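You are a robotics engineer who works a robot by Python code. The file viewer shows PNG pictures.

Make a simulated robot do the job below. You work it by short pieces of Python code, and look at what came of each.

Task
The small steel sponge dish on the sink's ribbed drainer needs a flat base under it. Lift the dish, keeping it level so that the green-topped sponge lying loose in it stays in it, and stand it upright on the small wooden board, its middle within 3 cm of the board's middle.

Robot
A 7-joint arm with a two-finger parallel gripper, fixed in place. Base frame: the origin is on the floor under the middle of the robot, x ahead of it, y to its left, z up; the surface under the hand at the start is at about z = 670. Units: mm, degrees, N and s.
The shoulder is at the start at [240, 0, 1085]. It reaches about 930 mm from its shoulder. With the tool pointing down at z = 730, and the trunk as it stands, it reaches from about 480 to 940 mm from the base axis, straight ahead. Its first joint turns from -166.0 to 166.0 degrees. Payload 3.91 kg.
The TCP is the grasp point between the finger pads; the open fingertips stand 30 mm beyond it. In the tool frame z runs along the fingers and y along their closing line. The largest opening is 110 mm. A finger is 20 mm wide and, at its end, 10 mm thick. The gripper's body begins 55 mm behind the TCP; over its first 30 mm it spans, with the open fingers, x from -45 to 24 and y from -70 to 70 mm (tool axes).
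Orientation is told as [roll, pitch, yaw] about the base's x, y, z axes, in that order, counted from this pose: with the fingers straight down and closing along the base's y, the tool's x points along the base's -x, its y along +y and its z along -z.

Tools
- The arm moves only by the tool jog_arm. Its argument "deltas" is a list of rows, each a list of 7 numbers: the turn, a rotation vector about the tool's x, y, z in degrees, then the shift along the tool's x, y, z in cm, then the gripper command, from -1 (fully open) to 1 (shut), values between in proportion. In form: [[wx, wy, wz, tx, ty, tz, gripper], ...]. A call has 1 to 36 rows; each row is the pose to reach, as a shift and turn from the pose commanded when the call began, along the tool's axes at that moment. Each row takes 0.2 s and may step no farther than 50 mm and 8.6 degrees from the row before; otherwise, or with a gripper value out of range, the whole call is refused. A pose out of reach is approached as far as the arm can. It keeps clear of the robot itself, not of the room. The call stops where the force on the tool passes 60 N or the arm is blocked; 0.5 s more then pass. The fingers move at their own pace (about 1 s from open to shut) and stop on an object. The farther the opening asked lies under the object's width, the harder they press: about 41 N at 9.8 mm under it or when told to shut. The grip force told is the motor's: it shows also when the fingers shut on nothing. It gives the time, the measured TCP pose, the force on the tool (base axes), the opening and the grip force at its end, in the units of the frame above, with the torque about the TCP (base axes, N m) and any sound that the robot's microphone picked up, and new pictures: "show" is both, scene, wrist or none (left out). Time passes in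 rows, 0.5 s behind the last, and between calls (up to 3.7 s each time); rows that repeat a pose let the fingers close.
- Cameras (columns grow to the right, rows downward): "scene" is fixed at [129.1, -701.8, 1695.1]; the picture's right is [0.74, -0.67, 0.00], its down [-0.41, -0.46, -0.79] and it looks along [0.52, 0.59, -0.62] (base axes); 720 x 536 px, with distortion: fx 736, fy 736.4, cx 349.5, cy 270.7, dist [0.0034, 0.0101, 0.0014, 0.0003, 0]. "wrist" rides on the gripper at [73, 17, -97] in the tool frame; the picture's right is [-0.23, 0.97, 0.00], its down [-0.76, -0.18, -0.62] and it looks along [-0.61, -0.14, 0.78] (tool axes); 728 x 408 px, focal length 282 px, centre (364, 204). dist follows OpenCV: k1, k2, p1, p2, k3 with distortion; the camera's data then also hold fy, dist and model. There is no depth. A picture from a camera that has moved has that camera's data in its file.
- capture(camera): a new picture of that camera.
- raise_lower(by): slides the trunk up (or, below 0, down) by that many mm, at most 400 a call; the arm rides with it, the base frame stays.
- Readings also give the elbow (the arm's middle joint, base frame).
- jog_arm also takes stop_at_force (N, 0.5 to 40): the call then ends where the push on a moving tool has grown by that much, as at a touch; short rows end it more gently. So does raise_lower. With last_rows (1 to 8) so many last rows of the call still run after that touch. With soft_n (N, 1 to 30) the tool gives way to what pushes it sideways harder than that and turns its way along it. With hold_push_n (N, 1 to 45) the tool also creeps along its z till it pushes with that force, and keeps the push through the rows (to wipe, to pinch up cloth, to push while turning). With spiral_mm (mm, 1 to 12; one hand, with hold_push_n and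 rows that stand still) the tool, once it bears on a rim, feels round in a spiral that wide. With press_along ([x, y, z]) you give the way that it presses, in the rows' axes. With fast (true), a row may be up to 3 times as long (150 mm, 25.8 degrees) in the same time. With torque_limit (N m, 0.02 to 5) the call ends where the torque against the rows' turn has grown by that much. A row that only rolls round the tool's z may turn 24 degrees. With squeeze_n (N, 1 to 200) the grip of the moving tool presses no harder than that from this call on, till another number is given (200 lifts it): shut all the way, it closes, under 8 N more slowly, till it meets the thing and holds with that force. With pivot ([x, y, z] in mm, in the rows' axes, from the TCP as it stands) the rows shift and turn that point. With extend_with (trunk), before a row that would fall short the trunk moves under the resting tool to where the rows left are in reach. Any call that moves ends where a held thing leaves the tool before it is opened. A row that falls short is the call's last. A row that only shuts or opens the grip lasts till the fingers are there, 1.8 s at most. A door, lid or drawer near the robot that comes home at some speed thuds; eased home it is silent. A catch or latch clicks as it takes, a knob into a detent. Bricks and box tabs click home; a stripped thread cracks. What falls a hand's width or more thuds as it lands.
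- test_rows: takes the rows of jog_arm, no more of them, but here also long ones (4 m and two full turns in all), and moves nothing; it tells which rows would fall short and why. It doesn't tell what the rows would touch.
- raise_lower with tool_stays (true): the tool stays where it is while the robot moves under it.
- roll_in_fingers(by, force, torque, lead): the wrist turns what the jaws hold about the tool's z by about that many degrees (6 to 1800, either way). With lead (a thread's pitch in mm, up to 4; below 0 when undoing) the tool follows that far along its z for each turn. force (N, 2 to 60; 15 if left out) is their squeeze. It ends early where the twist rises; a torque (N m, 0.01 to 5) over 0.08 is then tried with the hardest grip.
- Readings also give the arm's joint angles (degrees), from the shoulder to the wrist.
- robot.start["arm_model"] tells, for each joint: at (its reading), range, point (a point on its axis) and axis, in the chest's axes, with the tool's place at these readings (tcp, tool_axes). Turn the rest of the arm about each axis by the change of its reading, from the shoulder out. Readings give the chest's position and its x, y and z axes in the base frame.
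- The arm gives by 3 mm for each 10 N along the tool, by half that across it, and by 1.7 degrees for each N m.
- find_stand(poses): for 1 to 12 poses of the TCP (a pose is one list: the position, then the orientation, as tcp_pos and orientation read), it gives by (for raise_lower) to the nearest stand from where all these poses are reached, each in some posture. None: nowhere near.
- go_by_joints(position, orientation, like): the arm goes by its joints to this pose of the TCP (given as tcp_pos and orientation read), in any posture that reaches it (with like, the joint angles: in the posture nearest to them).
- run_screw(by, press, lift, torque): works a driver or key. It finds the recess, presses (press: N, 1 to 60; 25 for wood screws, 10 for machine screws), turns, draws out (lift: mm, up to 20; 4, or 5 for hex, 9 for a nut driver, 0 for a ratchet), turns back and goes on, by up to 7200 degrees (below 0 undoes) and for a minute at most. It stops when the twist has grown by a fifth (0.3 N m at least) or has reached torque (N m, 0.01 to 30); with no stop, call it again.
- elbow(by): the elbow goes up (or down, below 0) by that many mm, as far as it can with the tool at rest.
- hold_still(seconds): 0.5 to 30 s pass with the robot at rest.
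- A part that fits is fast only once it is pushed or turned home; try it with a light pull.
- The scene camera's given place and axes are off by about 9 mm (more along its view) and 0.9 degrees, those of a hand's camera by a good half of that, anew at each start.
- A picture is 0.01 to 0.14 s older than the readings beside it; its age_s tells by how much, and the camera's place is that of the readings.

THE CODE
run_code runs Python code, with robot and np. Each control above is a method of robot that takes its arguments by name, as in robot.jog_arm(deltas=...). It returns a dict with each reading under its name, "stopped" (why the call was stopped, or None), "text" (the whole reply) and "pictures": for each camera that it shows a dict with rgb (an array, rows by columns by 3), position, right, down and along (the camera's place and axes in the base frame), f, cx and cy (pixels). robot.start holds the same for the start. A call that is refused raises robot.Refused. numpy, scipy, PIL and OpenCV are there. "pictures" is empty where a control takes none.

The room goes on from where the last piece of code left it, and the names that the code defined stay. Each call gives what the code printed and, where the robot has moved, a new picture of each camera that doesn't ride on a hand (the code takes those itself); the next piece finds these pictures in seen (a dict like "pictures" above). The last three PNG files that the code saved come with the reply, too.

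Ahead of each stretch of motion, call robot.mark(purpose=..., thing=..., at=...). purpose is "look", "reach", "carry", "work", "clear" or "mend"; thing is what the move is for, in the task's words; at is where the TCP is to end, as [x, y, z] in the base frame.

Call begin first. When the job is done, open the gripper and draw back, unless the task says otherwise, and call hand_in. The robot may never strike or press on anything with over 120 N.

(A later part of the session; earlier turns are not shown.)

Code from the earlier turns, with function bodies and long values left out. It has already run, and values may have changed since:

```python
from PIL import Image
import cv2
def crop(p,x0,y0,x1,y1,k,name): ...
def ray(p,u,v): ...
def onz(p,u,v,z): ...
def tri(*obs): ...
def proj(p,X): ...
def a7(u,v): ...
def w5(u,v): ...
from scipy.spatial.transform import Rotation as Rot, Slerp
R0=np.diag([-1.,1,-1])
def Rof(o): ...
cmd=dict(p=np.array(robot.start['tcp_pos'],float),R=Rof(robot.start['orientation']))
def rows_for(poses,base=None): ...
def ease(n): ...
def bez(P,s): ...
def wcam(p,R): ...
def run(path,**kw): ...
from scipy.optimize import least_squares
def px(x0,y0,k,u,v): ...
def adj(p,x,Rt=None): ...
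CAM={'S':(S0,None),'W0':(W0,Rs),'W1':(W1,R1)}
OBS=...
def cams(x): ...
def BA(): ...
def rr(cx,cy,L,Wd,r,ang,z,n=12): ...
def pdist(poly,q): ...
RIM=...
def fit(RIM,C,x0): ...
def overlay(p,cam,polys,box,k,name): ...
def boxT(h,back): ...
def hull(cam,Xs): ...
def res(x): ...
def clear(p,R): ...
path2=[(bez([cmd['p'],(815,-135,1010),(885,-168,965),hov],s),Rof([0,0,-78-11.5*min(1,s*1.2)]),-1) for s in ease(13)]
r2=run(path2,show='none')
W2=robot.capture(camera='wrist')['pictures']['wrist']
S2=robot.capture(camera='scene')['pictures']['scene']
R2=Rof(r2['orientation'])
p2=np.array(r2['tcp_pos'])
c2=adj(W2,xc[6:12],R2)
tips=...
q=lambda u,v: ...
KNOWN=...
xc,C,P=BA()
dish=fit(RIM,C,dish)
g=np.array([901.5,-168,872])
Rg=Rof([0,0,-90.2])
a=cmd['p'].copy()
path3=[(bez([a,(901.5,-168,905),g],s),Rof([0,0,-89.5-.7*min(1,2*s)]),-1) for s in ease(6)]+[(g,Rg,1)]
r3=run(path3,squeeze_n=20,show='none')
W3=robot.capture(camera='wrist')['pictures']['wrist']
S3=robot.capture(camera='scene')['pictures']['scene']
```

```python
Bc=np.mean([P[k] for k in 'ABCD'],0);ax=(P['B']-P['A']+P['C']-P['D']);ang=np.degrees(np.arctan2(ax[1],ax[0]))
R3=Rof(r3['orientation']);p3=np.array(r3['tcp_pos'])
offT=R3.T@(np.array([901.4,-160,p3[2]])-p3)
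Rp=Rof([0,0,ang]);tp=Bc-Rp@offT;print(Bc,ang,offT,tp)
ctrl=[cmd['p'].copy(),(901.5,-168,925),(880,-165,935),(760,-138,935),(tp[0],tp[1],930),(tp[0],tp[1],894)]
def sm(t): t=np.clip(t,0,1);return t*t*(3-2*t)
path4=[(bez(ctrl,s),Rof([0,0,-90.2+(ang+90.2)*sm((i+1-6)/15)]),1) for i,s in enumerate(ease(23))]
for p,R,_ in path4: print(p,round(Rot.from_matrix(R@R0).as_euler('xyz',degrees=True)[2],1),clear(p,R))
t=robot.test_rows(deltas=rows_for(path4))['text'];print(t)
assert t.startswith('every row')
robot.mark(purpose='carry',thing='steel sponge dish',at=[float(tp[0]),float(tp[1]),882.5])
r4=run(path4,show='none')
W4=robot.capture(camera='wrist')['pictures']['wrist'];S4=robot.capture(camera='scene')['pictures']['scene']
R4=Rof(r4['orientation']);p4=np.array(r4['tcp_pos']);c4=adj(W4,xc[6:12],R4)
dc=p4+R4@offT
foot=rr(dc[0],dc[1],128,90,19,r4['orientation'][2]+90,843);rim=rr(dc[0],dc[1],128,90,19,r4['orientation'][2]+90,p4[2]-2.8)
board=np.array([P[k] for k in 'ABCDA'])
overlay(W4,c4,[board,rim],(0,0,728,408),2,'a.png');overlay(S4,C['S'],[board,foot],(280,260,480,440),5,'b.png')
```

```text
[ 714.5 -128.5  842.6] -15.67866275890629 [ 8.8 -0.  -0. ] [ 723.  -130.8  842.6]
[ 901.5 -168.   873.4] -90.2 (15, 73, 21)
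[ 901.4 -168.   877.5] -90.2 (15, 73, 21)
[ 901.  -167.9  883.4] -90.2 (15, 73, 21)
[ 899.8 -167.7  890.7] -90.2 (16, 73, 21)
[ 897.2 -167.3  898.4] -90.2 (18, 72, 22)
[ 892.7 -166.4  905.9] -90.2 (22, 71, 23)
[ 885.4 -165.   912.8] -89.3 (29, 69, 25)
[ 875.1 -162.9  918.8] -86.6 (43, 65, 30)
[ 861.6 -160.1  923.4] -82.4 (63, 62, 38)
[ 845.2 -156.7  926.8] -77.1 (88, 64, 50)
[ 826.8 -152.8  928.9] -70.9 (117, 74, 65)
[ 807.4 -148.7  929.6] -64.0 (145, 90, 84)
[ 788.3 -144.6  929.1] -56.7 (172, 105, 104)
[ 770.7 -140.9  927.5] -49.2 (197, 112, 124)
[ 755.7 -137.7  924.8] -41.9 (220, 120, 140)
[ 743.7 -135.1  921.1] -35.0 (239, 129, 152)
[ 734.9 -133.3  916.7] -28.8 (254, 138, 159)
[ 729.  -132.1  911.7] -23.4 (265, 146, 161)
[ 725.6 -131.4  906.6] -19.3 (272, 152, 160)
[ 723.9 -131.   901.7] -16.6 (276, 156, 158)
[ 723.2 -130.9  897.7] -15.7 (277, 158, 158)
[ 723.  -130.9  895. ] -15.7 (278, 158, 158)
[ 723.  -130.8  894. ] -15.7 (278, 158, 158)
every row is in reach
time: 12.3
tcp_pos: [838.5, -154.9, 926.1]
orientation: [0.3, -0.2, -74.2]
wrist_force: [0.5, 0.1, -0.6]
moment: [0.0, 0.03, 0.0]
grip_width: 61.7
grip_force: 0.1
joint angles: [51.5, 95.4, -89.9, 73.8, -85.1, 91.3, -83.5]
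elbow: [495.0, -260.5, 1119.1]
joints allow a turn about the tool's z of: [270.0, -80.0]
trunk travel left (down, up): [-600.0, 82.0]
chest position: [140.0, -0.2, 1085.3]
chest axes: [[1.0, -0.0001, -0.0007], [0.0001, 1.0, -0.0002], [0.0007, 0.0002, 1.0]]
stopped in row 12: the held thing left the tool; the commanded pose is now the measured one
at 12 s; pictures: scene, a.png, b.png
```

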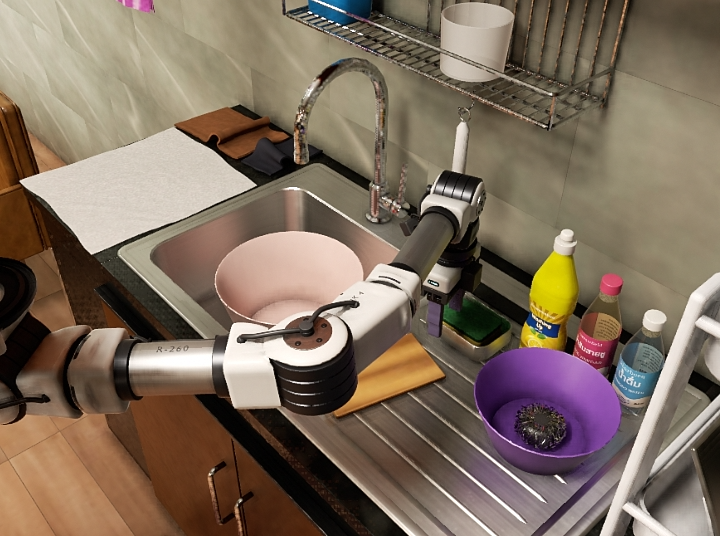

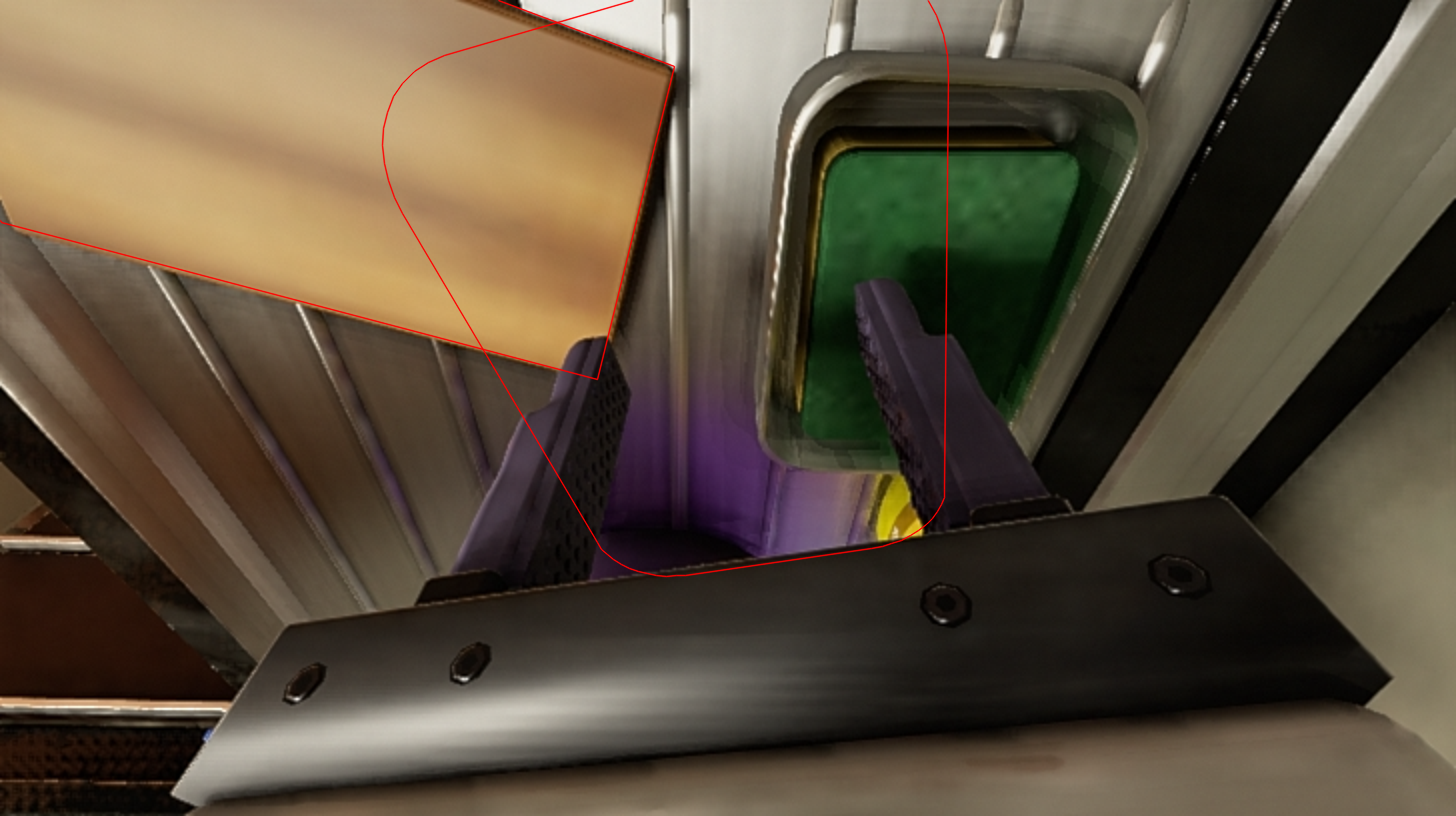

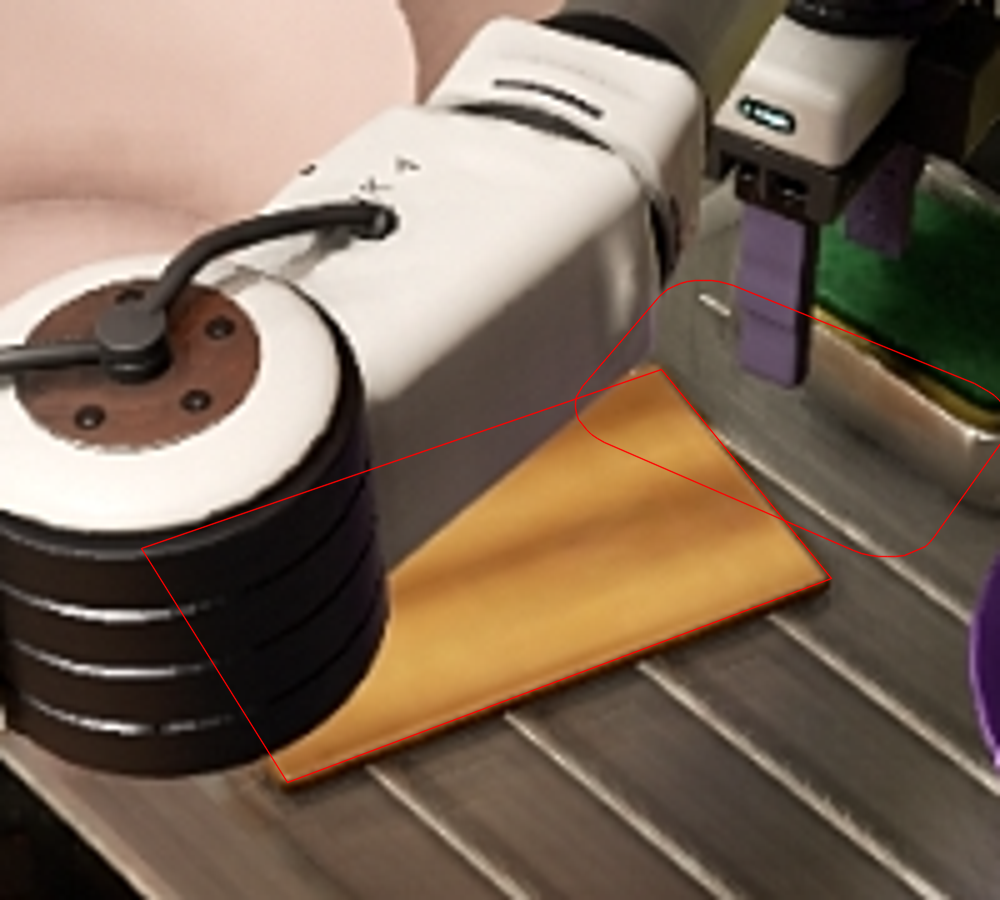

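```python
ims=[robot.capture(camera='wrist')['pictures']['wrist']['rgb'].astype(float) for _ in range(5)];W4['rgb']=np.mean(ims,0).round().astype(np.uint8)
ims=[robot.capture(camera='scene')['pictures']['scene']['rgb'].astype(float) for _ in range(5)];S4['rgb']=np.mean(ims,0).round().astype(np.uint8)
bot=dish.copy();bot[6]=833
overlay(W4,c4,[rr(*dish),rr(*bot)],(350,0,620,260),4,'a.png')
overlay(S4,C['S'],[rr(*dish),rr(*bot)],(400,255,560,385),7,'b.png')
crop(W3,180,0,560,300,3,'c.png')
print(r4['text'])
```

```text
time: 12.3
tcp_pos: [838.5, -154.9, 926.1]
orientation: [0.3, -0.2, -74.2]
wrist_force: [0.5, 0.1, -0.6]
moment: [0.0, 0.03, 0.0]
grip_width: 61.7
grip_force: 0.1
joint angles: [51.5, 95.4, -89.9, 73.8, -85.1, 91.3, -83.5]
elbow: [495.0, -260.5, 1119.1]
joints allow a turn about the tool's z of: [270.0, -80.0]
trunk travel left (down, up): [-600.0, 82.0]
chest position: [140.0, -0.2, 1085.3]
chest axes: [[1.0, -0.0001, -0.0007], [0.0001, 1.0, -0.0002], [0.0007, 0.0002, 1.0]]
stopped in row 12: the held thing left the tool; the commanded pose is now the measured one
at 15 s; pictures: a.png, b.png, c.png
```

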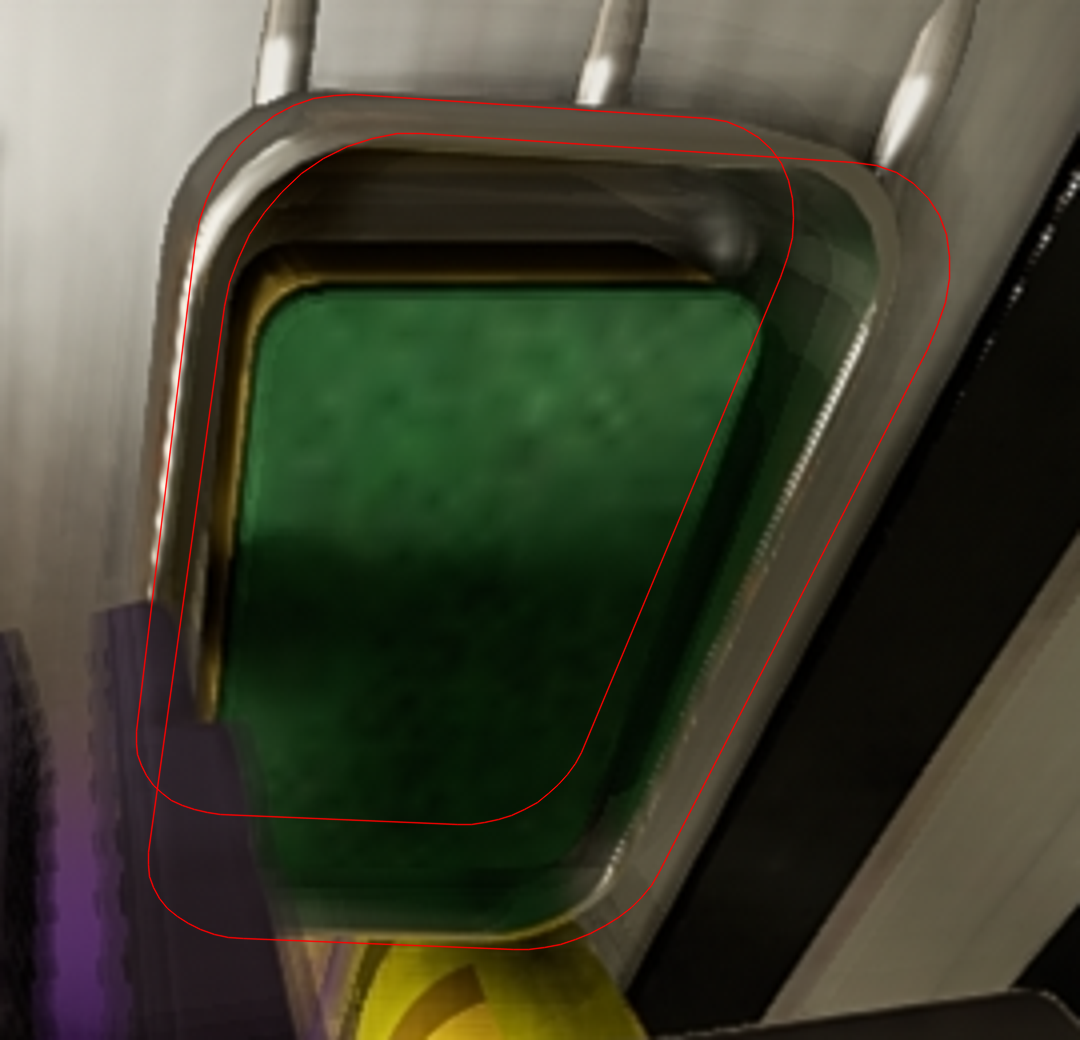

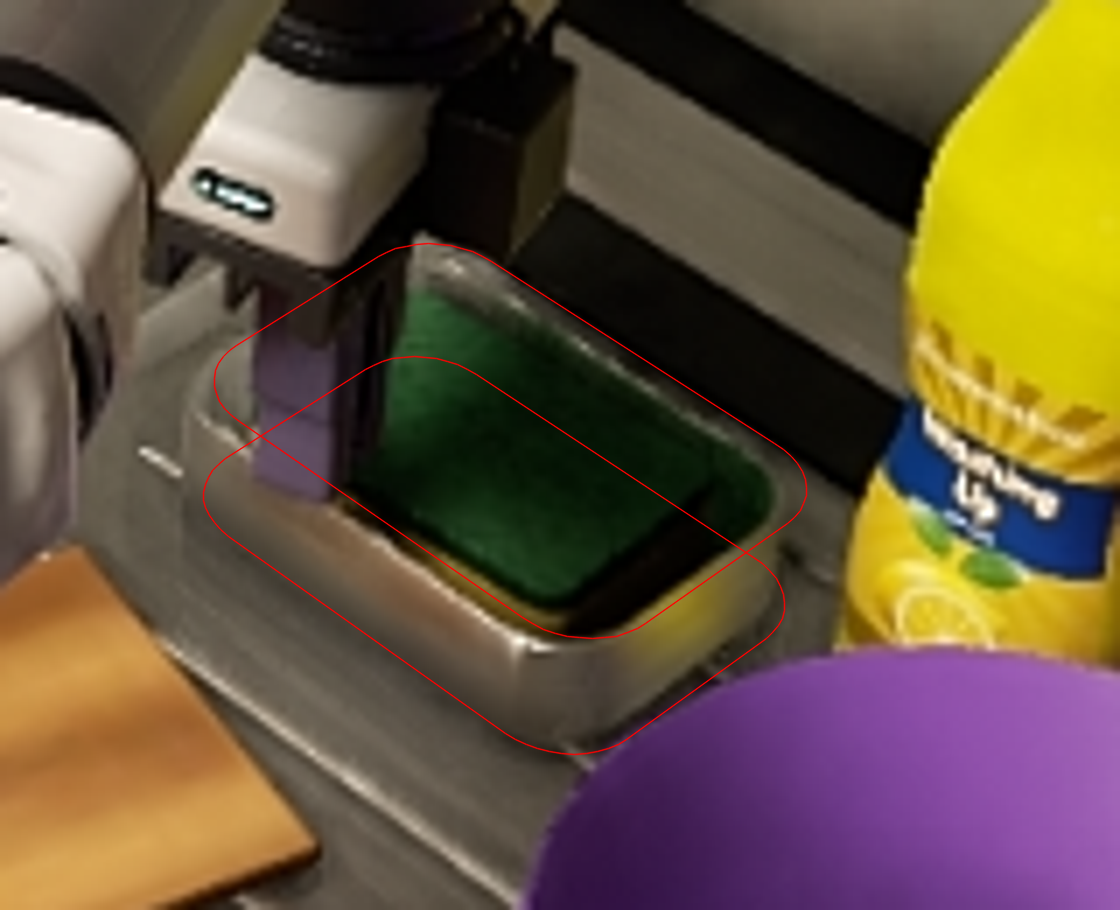

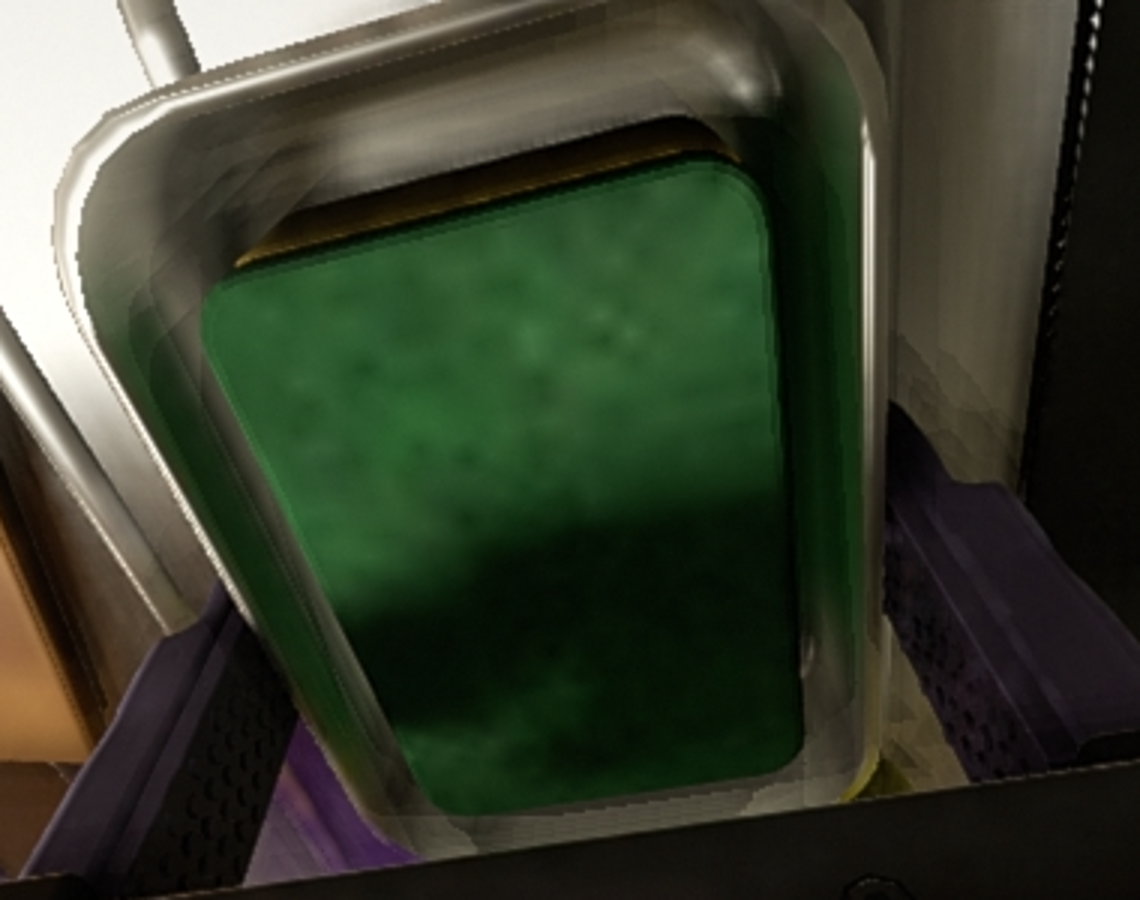

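```python
C['W4']=c4;C['S4']=C['S']
q=lambda u,v:px(350,0,4,u,v)
RIM2={'W4':[q(*a) for a in[(146,590),(162,430),(184,280),(225,195),(320,133),(500,143),(700,156),(800,163),(875,200),(893,275),(830,440),(770,570),(700,720),(620,880),(570,928),(500,942),(380,938)]],
      'S4':[a7(*a) for a in[(188,405),(240,450),(385,545),(450,595),(525,650),(590,645),(680,595),(770,530),(780,490),(700,415),(600,345),(470,265)]]}
def fit3(RIM,C,d0):
    def res(x):
        out=[]
        for c,pts in RIM.items():
            poly=np.array([proj(C[c],X) for X in rr(x[0],x[1],d0[2],d0[3],d0[4],x[2],x[3])])
            out+=[pdist(poly,np.array(q)) for q in pts]
        return out
    so=least_squares(res,[d0[0]-6,d0[1],0,d0[6]],loss='soft_l1',f_scale=.5);print(so.x,so.cost,np.round(so.fun,1));x=so.x
    return np.array([x[0],x[1],d0[2],d0[3],d0[4],x[2],x[3]])
dish2=fit3(RIM2,C,dish)
overlay(W4,c4,[rr(*dish2)],(350,0,620,260),4,'a.png')
print(clear(np.array([dish2[0],dish2[1]-1,869]),Rof([0,0,-90+dish2[5]])))
print('rib tops',[onz(c4,*px(0,0,2,*a),833) for a in[(678,200),(680,400),(840,25),(1003,35),(1160,50)]])
```

```text
[ 895.5 -160.4   -0.2  869.2] 5.327565236852512 [0.4 0.  0.8 0.5 1.4 0.2 0.4 0.6 0.1 0.8 0.4 0.2 0.7 0.2 0.9 0.8 1.  1.6
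 0.3 0.3 0.3 1.  1.1 1.  1.  1.2 0.3 1.1 0.8]
(17, 66, 27)
rib tops [array([ 820.9, -140.7,  833. ]), array([ 821.1, -222.7,  833. ]), array([865.4, -91.4, 833. ]), array([910.8, -91.5, 833. ]), array([955.9, -92.8, 833. ])]
at 15 s; pictures: a.png
```

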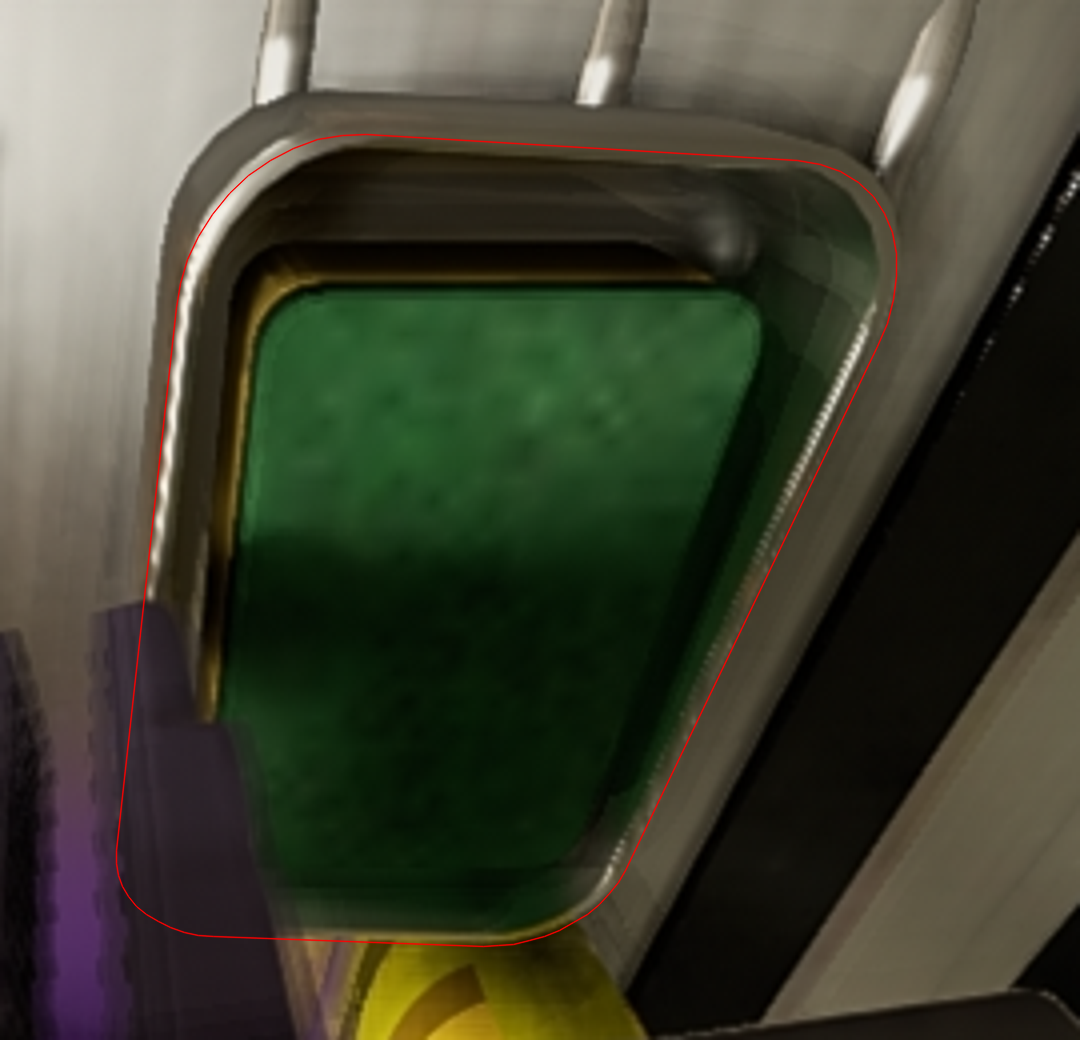

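```python
g=np.array([895.5,-161,868.]);Rg=Rof([0,0,-90.2]);a=cmd['p'].copy()
ctrl=[a,(880,-160,930),(895.5,-161,930),(895.5,-161,920),(895.5,-161,905),g]
path5=[(bez(ctrl,s),Rof([0,0,-74.2-16*sm((i+1)/9)]),-1) for i,s in enumerate(ease(16))]+[(g,Rg,1),(g,Rg,1),(g,Rg,1),(g,Rg,1)]
for p,R,_ in path5[:16]: print(p,round(Rot.from_matrix(R@R0).as_euler('xyz',degrees=True)[2],1),clear(p,R))
robot.mark(purpose='mend',thing='steel sponge dish',at=list(g))
r5=run(path5,squeeze_n=200,show='none')
W5=robot.capture(camera='wrist')['pictures']['wrist'];S5=robot.capture(camera='scene')['pictures']['scene']
crop(W5,0,0,728,408,2,'a.png');crop(S5,400,150,600,380,4,'b.png')
```

```text
[ 840.8 -155.2  926.3] -74.7 (97, 65, 55)
[ 846.9 -155.9  926.9] -76.2 (88, 62, 51)
[ 855.5 -156.9  927.5] -78.3 (76, 59, 46)
[ 865. -158.  928.] -80.9 (62, 58, 41)
[ 874.  -159.   927.9] -83.5 (49, 58, 36)
[ 881.6 -159.7  926.9] -86.1 (37, 60, 33)
[ 887.4 -160.3  924.6] -88.2 (28, 63, 30)
[ 891.3 -160.7  920.9] -89.7 (22, 65, 29)
[ 893.6 -160.9  915.6] -90.2 (19, 66, 28)
[ 894.8 -160.9  908.9] -90.2 (18, 66, 28)
[ 895.3 -161.   900.9] -90.2 (17, 66, 28)
[ 895.5 -161.   892.1] -90.2 (17, 66, 28)
[ 895.5 -161.   883.3] -90.2 (17, 66, 28)
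[ 895.5 -161.   875.6] -90.2 (17, 66, 28)
[ 895.5 -161.   870.1] -90.2 (17, 66, 28)
[ 895.5 -161.   868. ] -90.2 (17, 66, 28)
time: 19.7
tcp_pos: [895.0, -161.0, 868.9]
orientation: [0.0, -0.1, -90.3]
wrist_force: [0.1, 0.3, -0.3]
mean force: [0.28, -0.05, 0.49]
moment: [-0.01, -0.01, -0.02]
grip_width: 89.4
grip_force: 40.1
joint angles: [40.6, 90.7, -93.5, 53.7, -87.5, 87.5, -76.6]
elbow: [535.3, -207.7, 1088.6]
joints allow a turn about the tool's z of: [250.0, -90.0]
trunk travel left (down, up): [-600.0, 82.0]
chest position: [139.5, -0.3, 1085.4]
chest axes: [[1.0, 0.0, 0.0], [0.0, 1.0, 0.0], [0.0, 0.0, 1.0]]
at 20 s; pictures: scene, a.png, b.png
```

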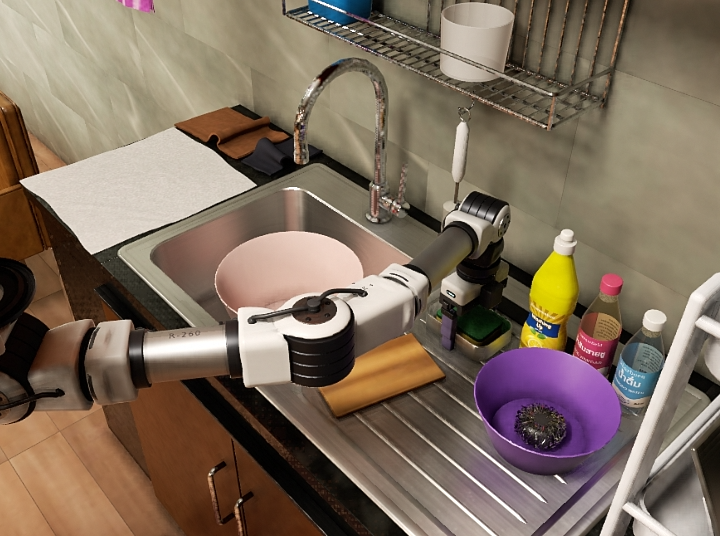

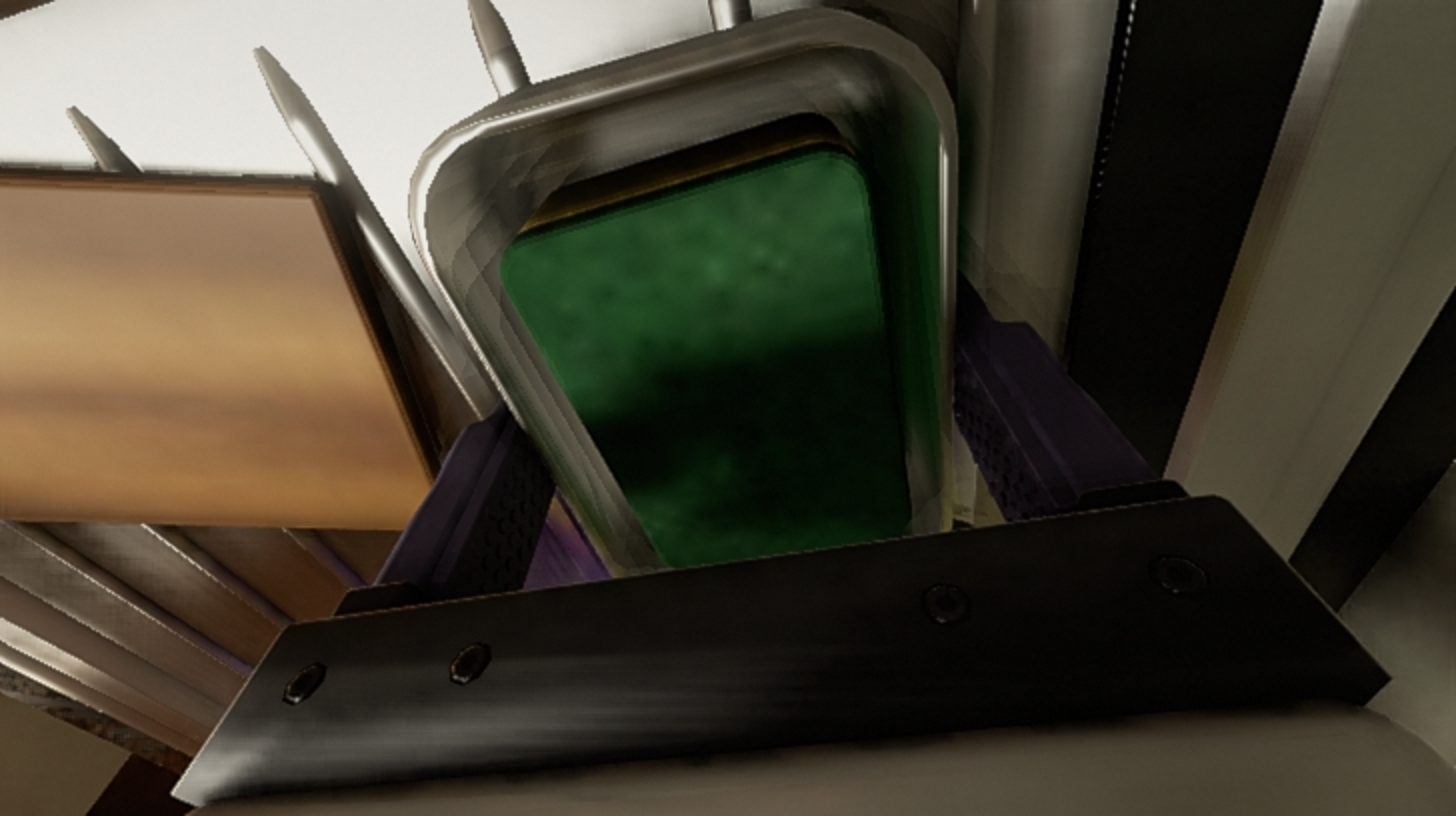

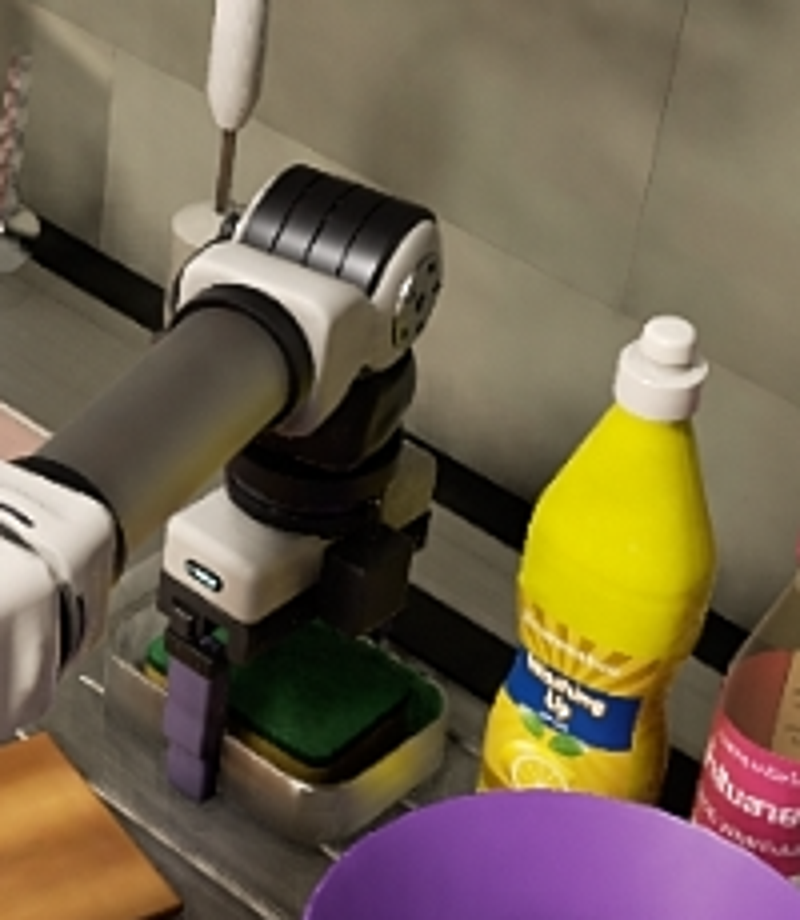

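```python
a=cmd['p'].copy();up=a+(0,0,12)
path6=[(a+(up-a)*s,Rg,1) for s in ease(5)]+[(up,Rg,1)]*2
robot.mark(purpose='carry',thing='steel sponge dish',at=list(up))
r6=run(path6,show='wrist')
W6=r6['pictures']['wrist'];W6b=robot.capture(camera='wrist')['pictures']['wrist'];S6=robot.capture(camera='scene')['pictures']['scene']
Image.fromarray(np.hstack([w['rgb'][0:300,180:520] for w in(W5,W6,W6b)])).resize((1530,450),Image.BICUBIC).save('a.png')
Image.fromarray(np.hstack([w['rgb'][270:380,415:530] for w in(S5,S6)])).resize((1380,660),Image.BICUBIC).save('b.png')
```

```text
time: 21.2
tcp_pos: [896.2, -162.6, 881.2]
orientation: [0.0, -0.1, -90.3]
wrist_force: [-0.4, -0.1, -1.5]
mean force: [0.48, 0.43, -0.53]
moment: [0.02, -0.01, 0.0]
grip_width: 89.4
grip_force: 40.6
joint angles: [40.5, 91.7, -93.1, 53.4, -87.0, 88.4, -76.8]
elbow: [538.0, -205.4, 1093.5]
joints allow a turn about the tool's z of: [250.0, -90.0]
trunk travel left (down, up): [-600.0, 82.0]
chest position: [139.5, -0.3, 1085.4]
chest axes: [[1.0, 0.0, -0.0001], [0.0, 1.0, 0.0], [0.0001, 0.0, 1.0]]
at 21 s; pictures: scene, a.png, b.png
```

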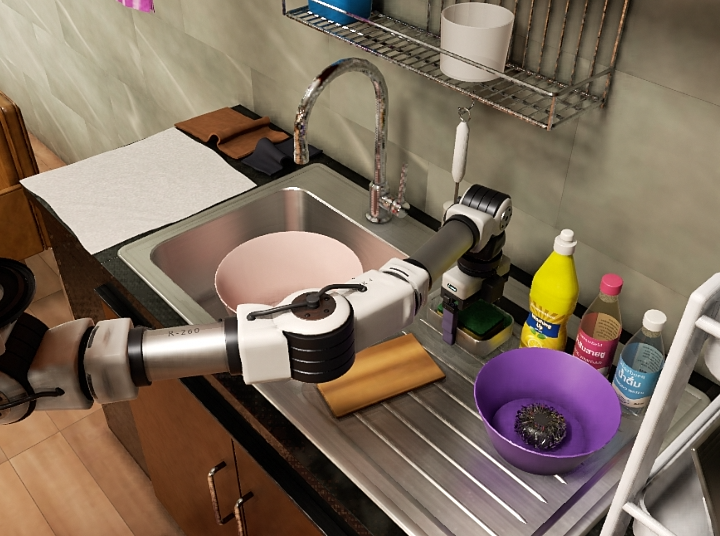

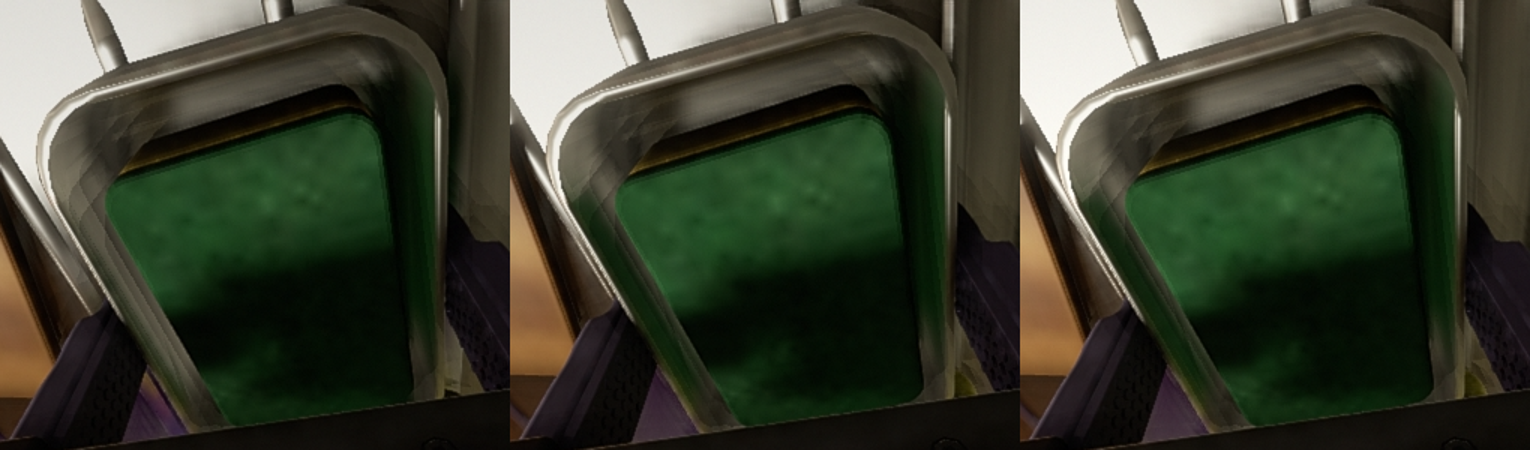

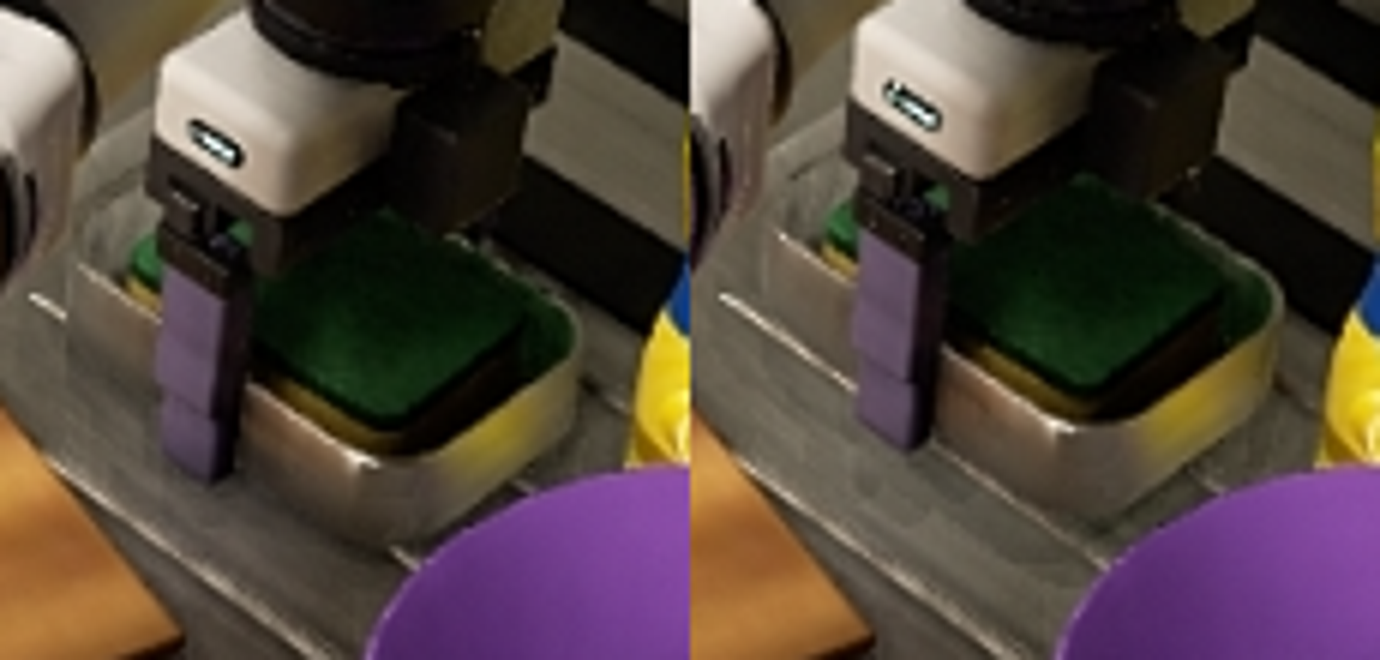

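```python
cp=robot.capture(camera='wrist');W7=cp['pictures']['wrist'];print(cp.get('time'))
def spg(w):
    im=w['rgb'].astype(float);m=(im[...,1]>1.45*im[...,0])&(im[...,1]>45);m[160:]=0;m[:,:235]=0;m[:,440:]=0
    m=cv2.morphologyEx(m.astype(np.uint8),cv2.MORPH_OPEN,np.ones((5,5)));n,l,st,c=cv2.connectedComponentsWithStats(m);i=1+np.argmax(st[1:,4]);return st[i],c[i]
def shift(a,b,box):
    x0,y0,x1,y1=box;A=cv2.cvtColor(a['rgb'],cv2.COLOR_RGB2GRAY).astype(np.float32);B=cv2.cvtColor(b['rgb'],cv2.COLOR_RGB2GRAY).astype(np.float32)
    M=np.eye(2,3,dtype=np.float32);cc,M=cv2.findTransformECC(A[y0:y1,x0:x1],B[y0:y1,x0:x1],M,cv2.MOTION_TRANSLATION);return M[:,2].round(2).tolist()
for w in(W6,W7): print(shift(W5,w,(245,100,290,150)),shift(W5,w,(390,55,440,105)))
```

```text
None
[0.7300000190734863, -0.4300000071525574] [-0.009999999776482582, 0.0]
[0.75, -0.4300000071525574] [-0.0, 0.019999999552965164]
at 21 s; pictures: none, as the robot has not moved
```

```python
R5=Rof(r5['orientation']);p5=np.array(r5['tcp_pos'])
offT=R5.T@(np.array([p5[0],dish2[1],p5[2]])-p5);tp=Bc-Rp@offT;print(tp)
ctrl=[cmd['p'].copy(),(893,-161,905),(860,-156,906),(760,-137,906),(tp[0],tp[1],905),(tp[0],tp[1],888)]
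N=26
path7=[(bez(ctrl,s),Rof([0,0,-90.2+(ang+90.2)*sm((i+1-5)/19)]),1) for i,s in enumerate(ease(N))]
for p,R,_ in path7[::2]: print(p,round(Rot.from_matrix(R@R0).as_euler('xyz',degrees=True)[2],1),clear(p,R))
t=robot.test_rows(deltas=rows_for(path7))['text'];print(t)
assert t.startswith('every row')
robot.mark(purpose='carry',thing='steel sponge dish',at=[float(tp[0]),float(tp[1]),879.])
r7=run(path7,show='none')
W8=robot.capture(camera='wrist')['pictures']['wrist'];S8=robot.capture(camera='scene')['pictures']['scene']
R8=Rof(r7['orientation']);p8=np.array(r7['tcp_pos']);c8=adj(W8,xc[6:12],R8)
dc=p8+R8@offT
foot=rr(dc[0],dc[1],128,90,19,r7['orientation'][2]+90,843);rim=rr(dc[0],dc[1],128,90,19,r7['orientation'][2]+90,p8[2]+1)
overlay(W8,c8,[board,rim],(0,0,728,408),2,'a.png');overlay(S8,C['S'],[board,foot],(280,260,480,440),5,'b.png')
```

```text
[ 715.1 -128.6  842.6]
[ 895.4 -161.   880.5] -90.2 (17, 66, 28)
[ 894.6 -160.9  884.3] -90.2 (18, 66, 28)
[ 891.2 -160.5  890. ] -90.2 (21, 65, 29)
[ 882.2 -159.1  895.9] -87.9 (33, 62, 32)
[ 865.2 -156.2  900.4] -81.7 (60, 57, 42)
[ 839.5 -151.6  903.2] -72.6 (102, 63, 61)
[ 807.9 -145.9  904.3] -61.7 (147, 89, 89)
[ 775.6 -139.9  903.9] -50.0 (192, 108, 121)
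[ 748.2 -134.8  902. ] -38.6 (231, 125, 148)
[ 729.4 -131.3  898.8] -28.4 (260, 143, 164)
[ 719.4 -129.4  894.9] -20.7 (277, 157, 168)
[ 715.7 -128.7  890.9] -16.3 (284, 164, 166)
[ 715.1 -128.6  888.4] -15.7 (285, 165, 166)
every row is in reach
time: 26.6
tcp_pos: [714.9, -129.9, 889.4]
orientation: [-0.3, 0.1, -15.6]
wrist_force: [0.6, -0.3, -0.6]
moment: [0.0, 0.03, 0.02]
grip_width: 89.4
grip_force: 41.3
joint angles: [67.8, 93.2, -91.0, 105.4, -87.3, 88.4, -126.8]
elbow: [408.2, -317.6, 1104.2]
joints allow a turn about the tool's z of: [300.0, -40.0]
trunk travel left (down, up): [-600.0, 82.0]
chest position: [139.5, -0.3, 1085.4]
chest axes: [[1.0, 0.0, -0.0001], [0.0, 1.0, 0.0], [0.0001, 0.0, 1.0]]
at 27 s; pictures: scene, a.png, b.png
```

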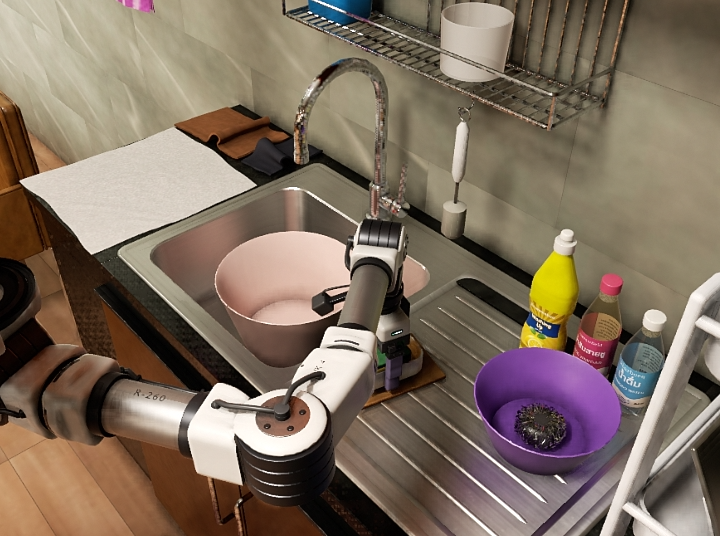

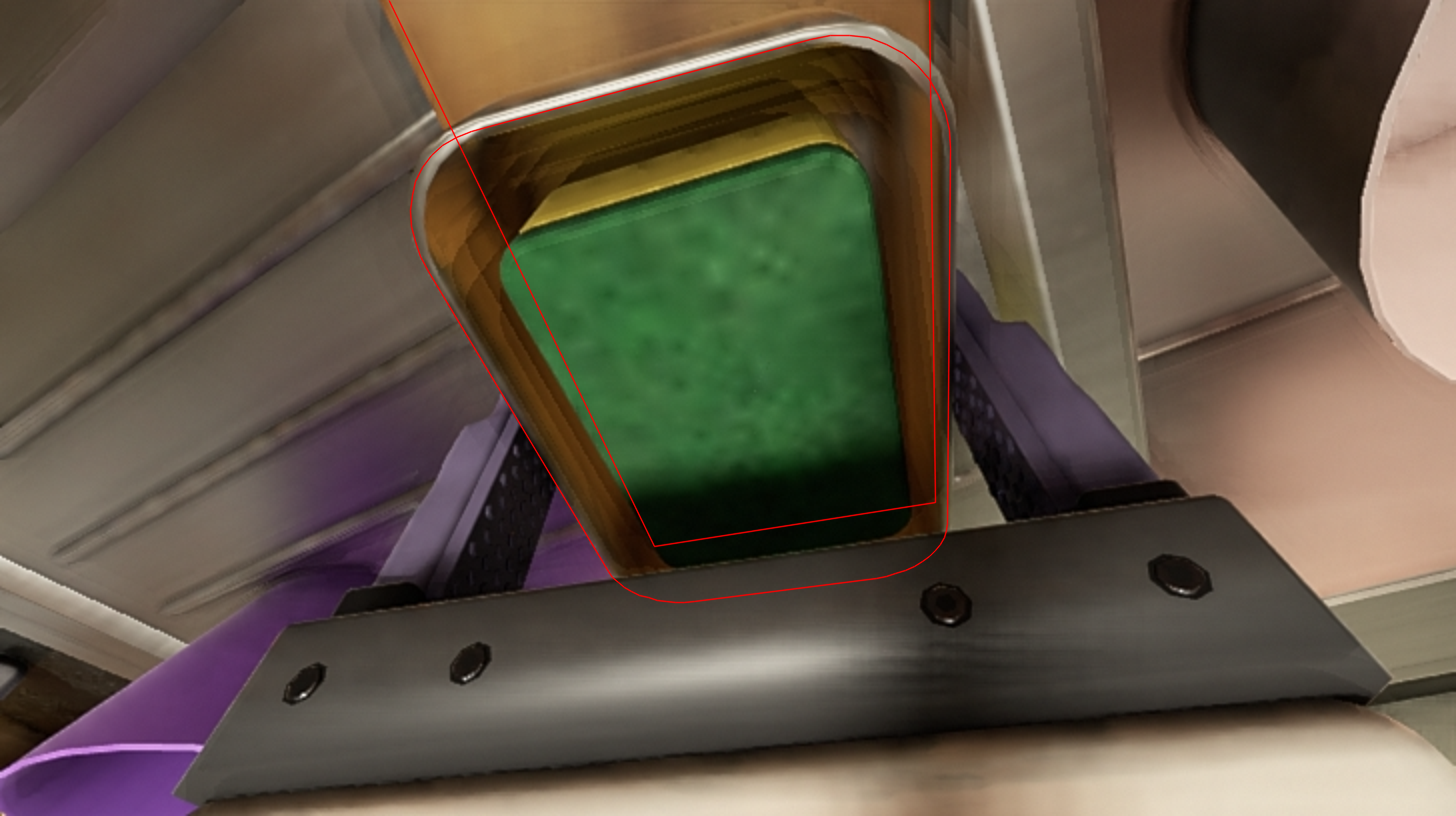

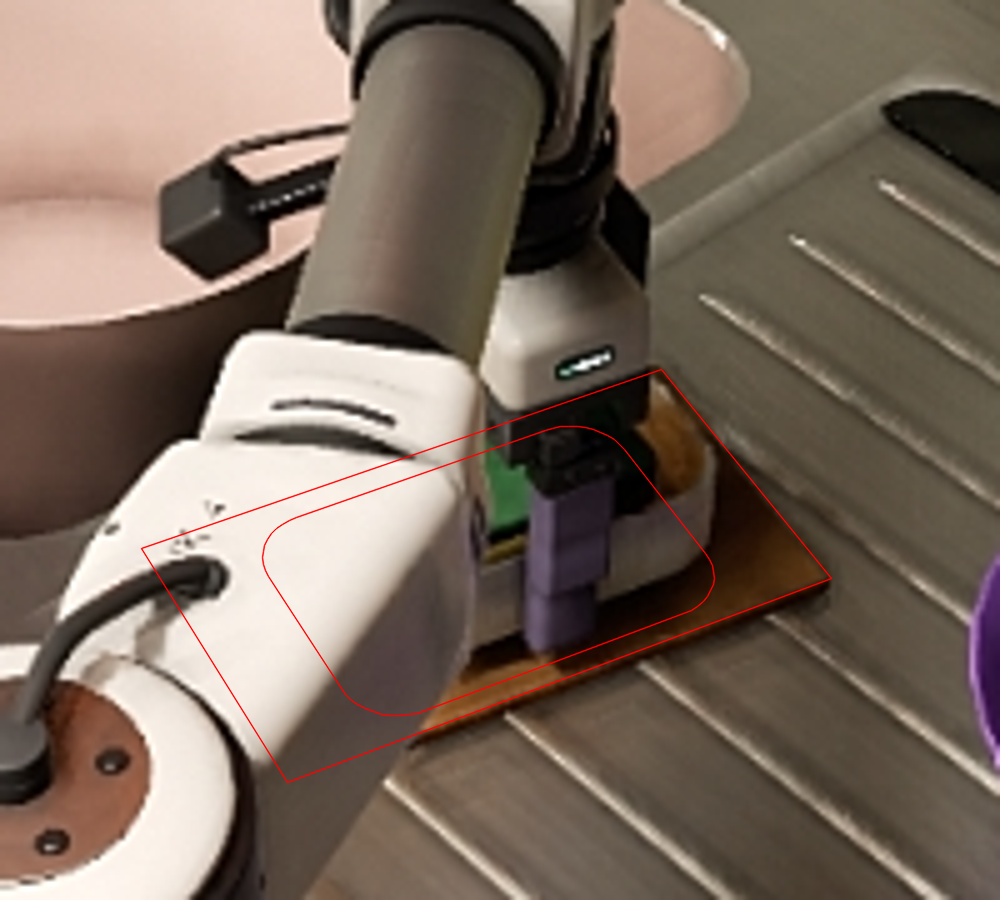

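```python
a=cmd['p'].copy()
path8=[(a-(0,0,d),Rp,1) for d in(2,4.5,6.5,8,9.3,10.5,11.7,13)]
robot.mark(purpose='carry',thing='steel sponge dish',at=[float(tp[0]),float(tp[1]),879.])
r8=run(path8,stop_at_force=3,show='none')
W9=robot.capture(camera='wrist')['pictures']['wrist'];S9=robot.capture(camera='scene')['pictures']['scene']
print(shift(W8,W9,(245,100,290,150)),shift(W8,W9,(390,55,440,105)))
Image.fromarray(np.hstack([w['rgb'][0:300,170:520] for w in(W8,W9)])).resize((1400,600),Image.BICUBIC).save('a.png')
Image.fromarray(np.hstack([w['rgb'][320:420,350:460] for w in(S8,S9)])).resize((1320,600),Image.BICUBIC).save('b.png')
```

```text
time: 29.0
tcp_pos: [714.0, -127.0, 877.0]
orientation: [-0.1, -0.2, -15.9]
wrist_force: [-0.5, -0.7, 0.4]
moment: [0.05, -0.07, -0.02]
grip_width: 89.4
grip_force: 40.2
joint angles: [67.9, 92.3, -92.2, 105.7, -88.5, 87.3, -126.5]
elbow: [407.2, -321.0, 1097.5]
joints allow a turn about the tool's z of: [300.0, -40.0]
trunk travel left (down, up): [-600.0, 82.0]
chest position: [139.4, -0.3, 1085.4]
chest axes: [[1.0, 0.0, 0.0001], [0.0, 1.0, 0.0], [-0.0001, 0.0, 1.0]]
stopped in row 8: the force on the tool changed by as much as was asked; the commanded pose now lies on the row's line, as far along as the tool got
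[-0.07999999821186066, 0.009999999776482582] [0.05999999865889549, -0.029999999329447746]
at 29 s; pictures: scene, a.png, b.png
```

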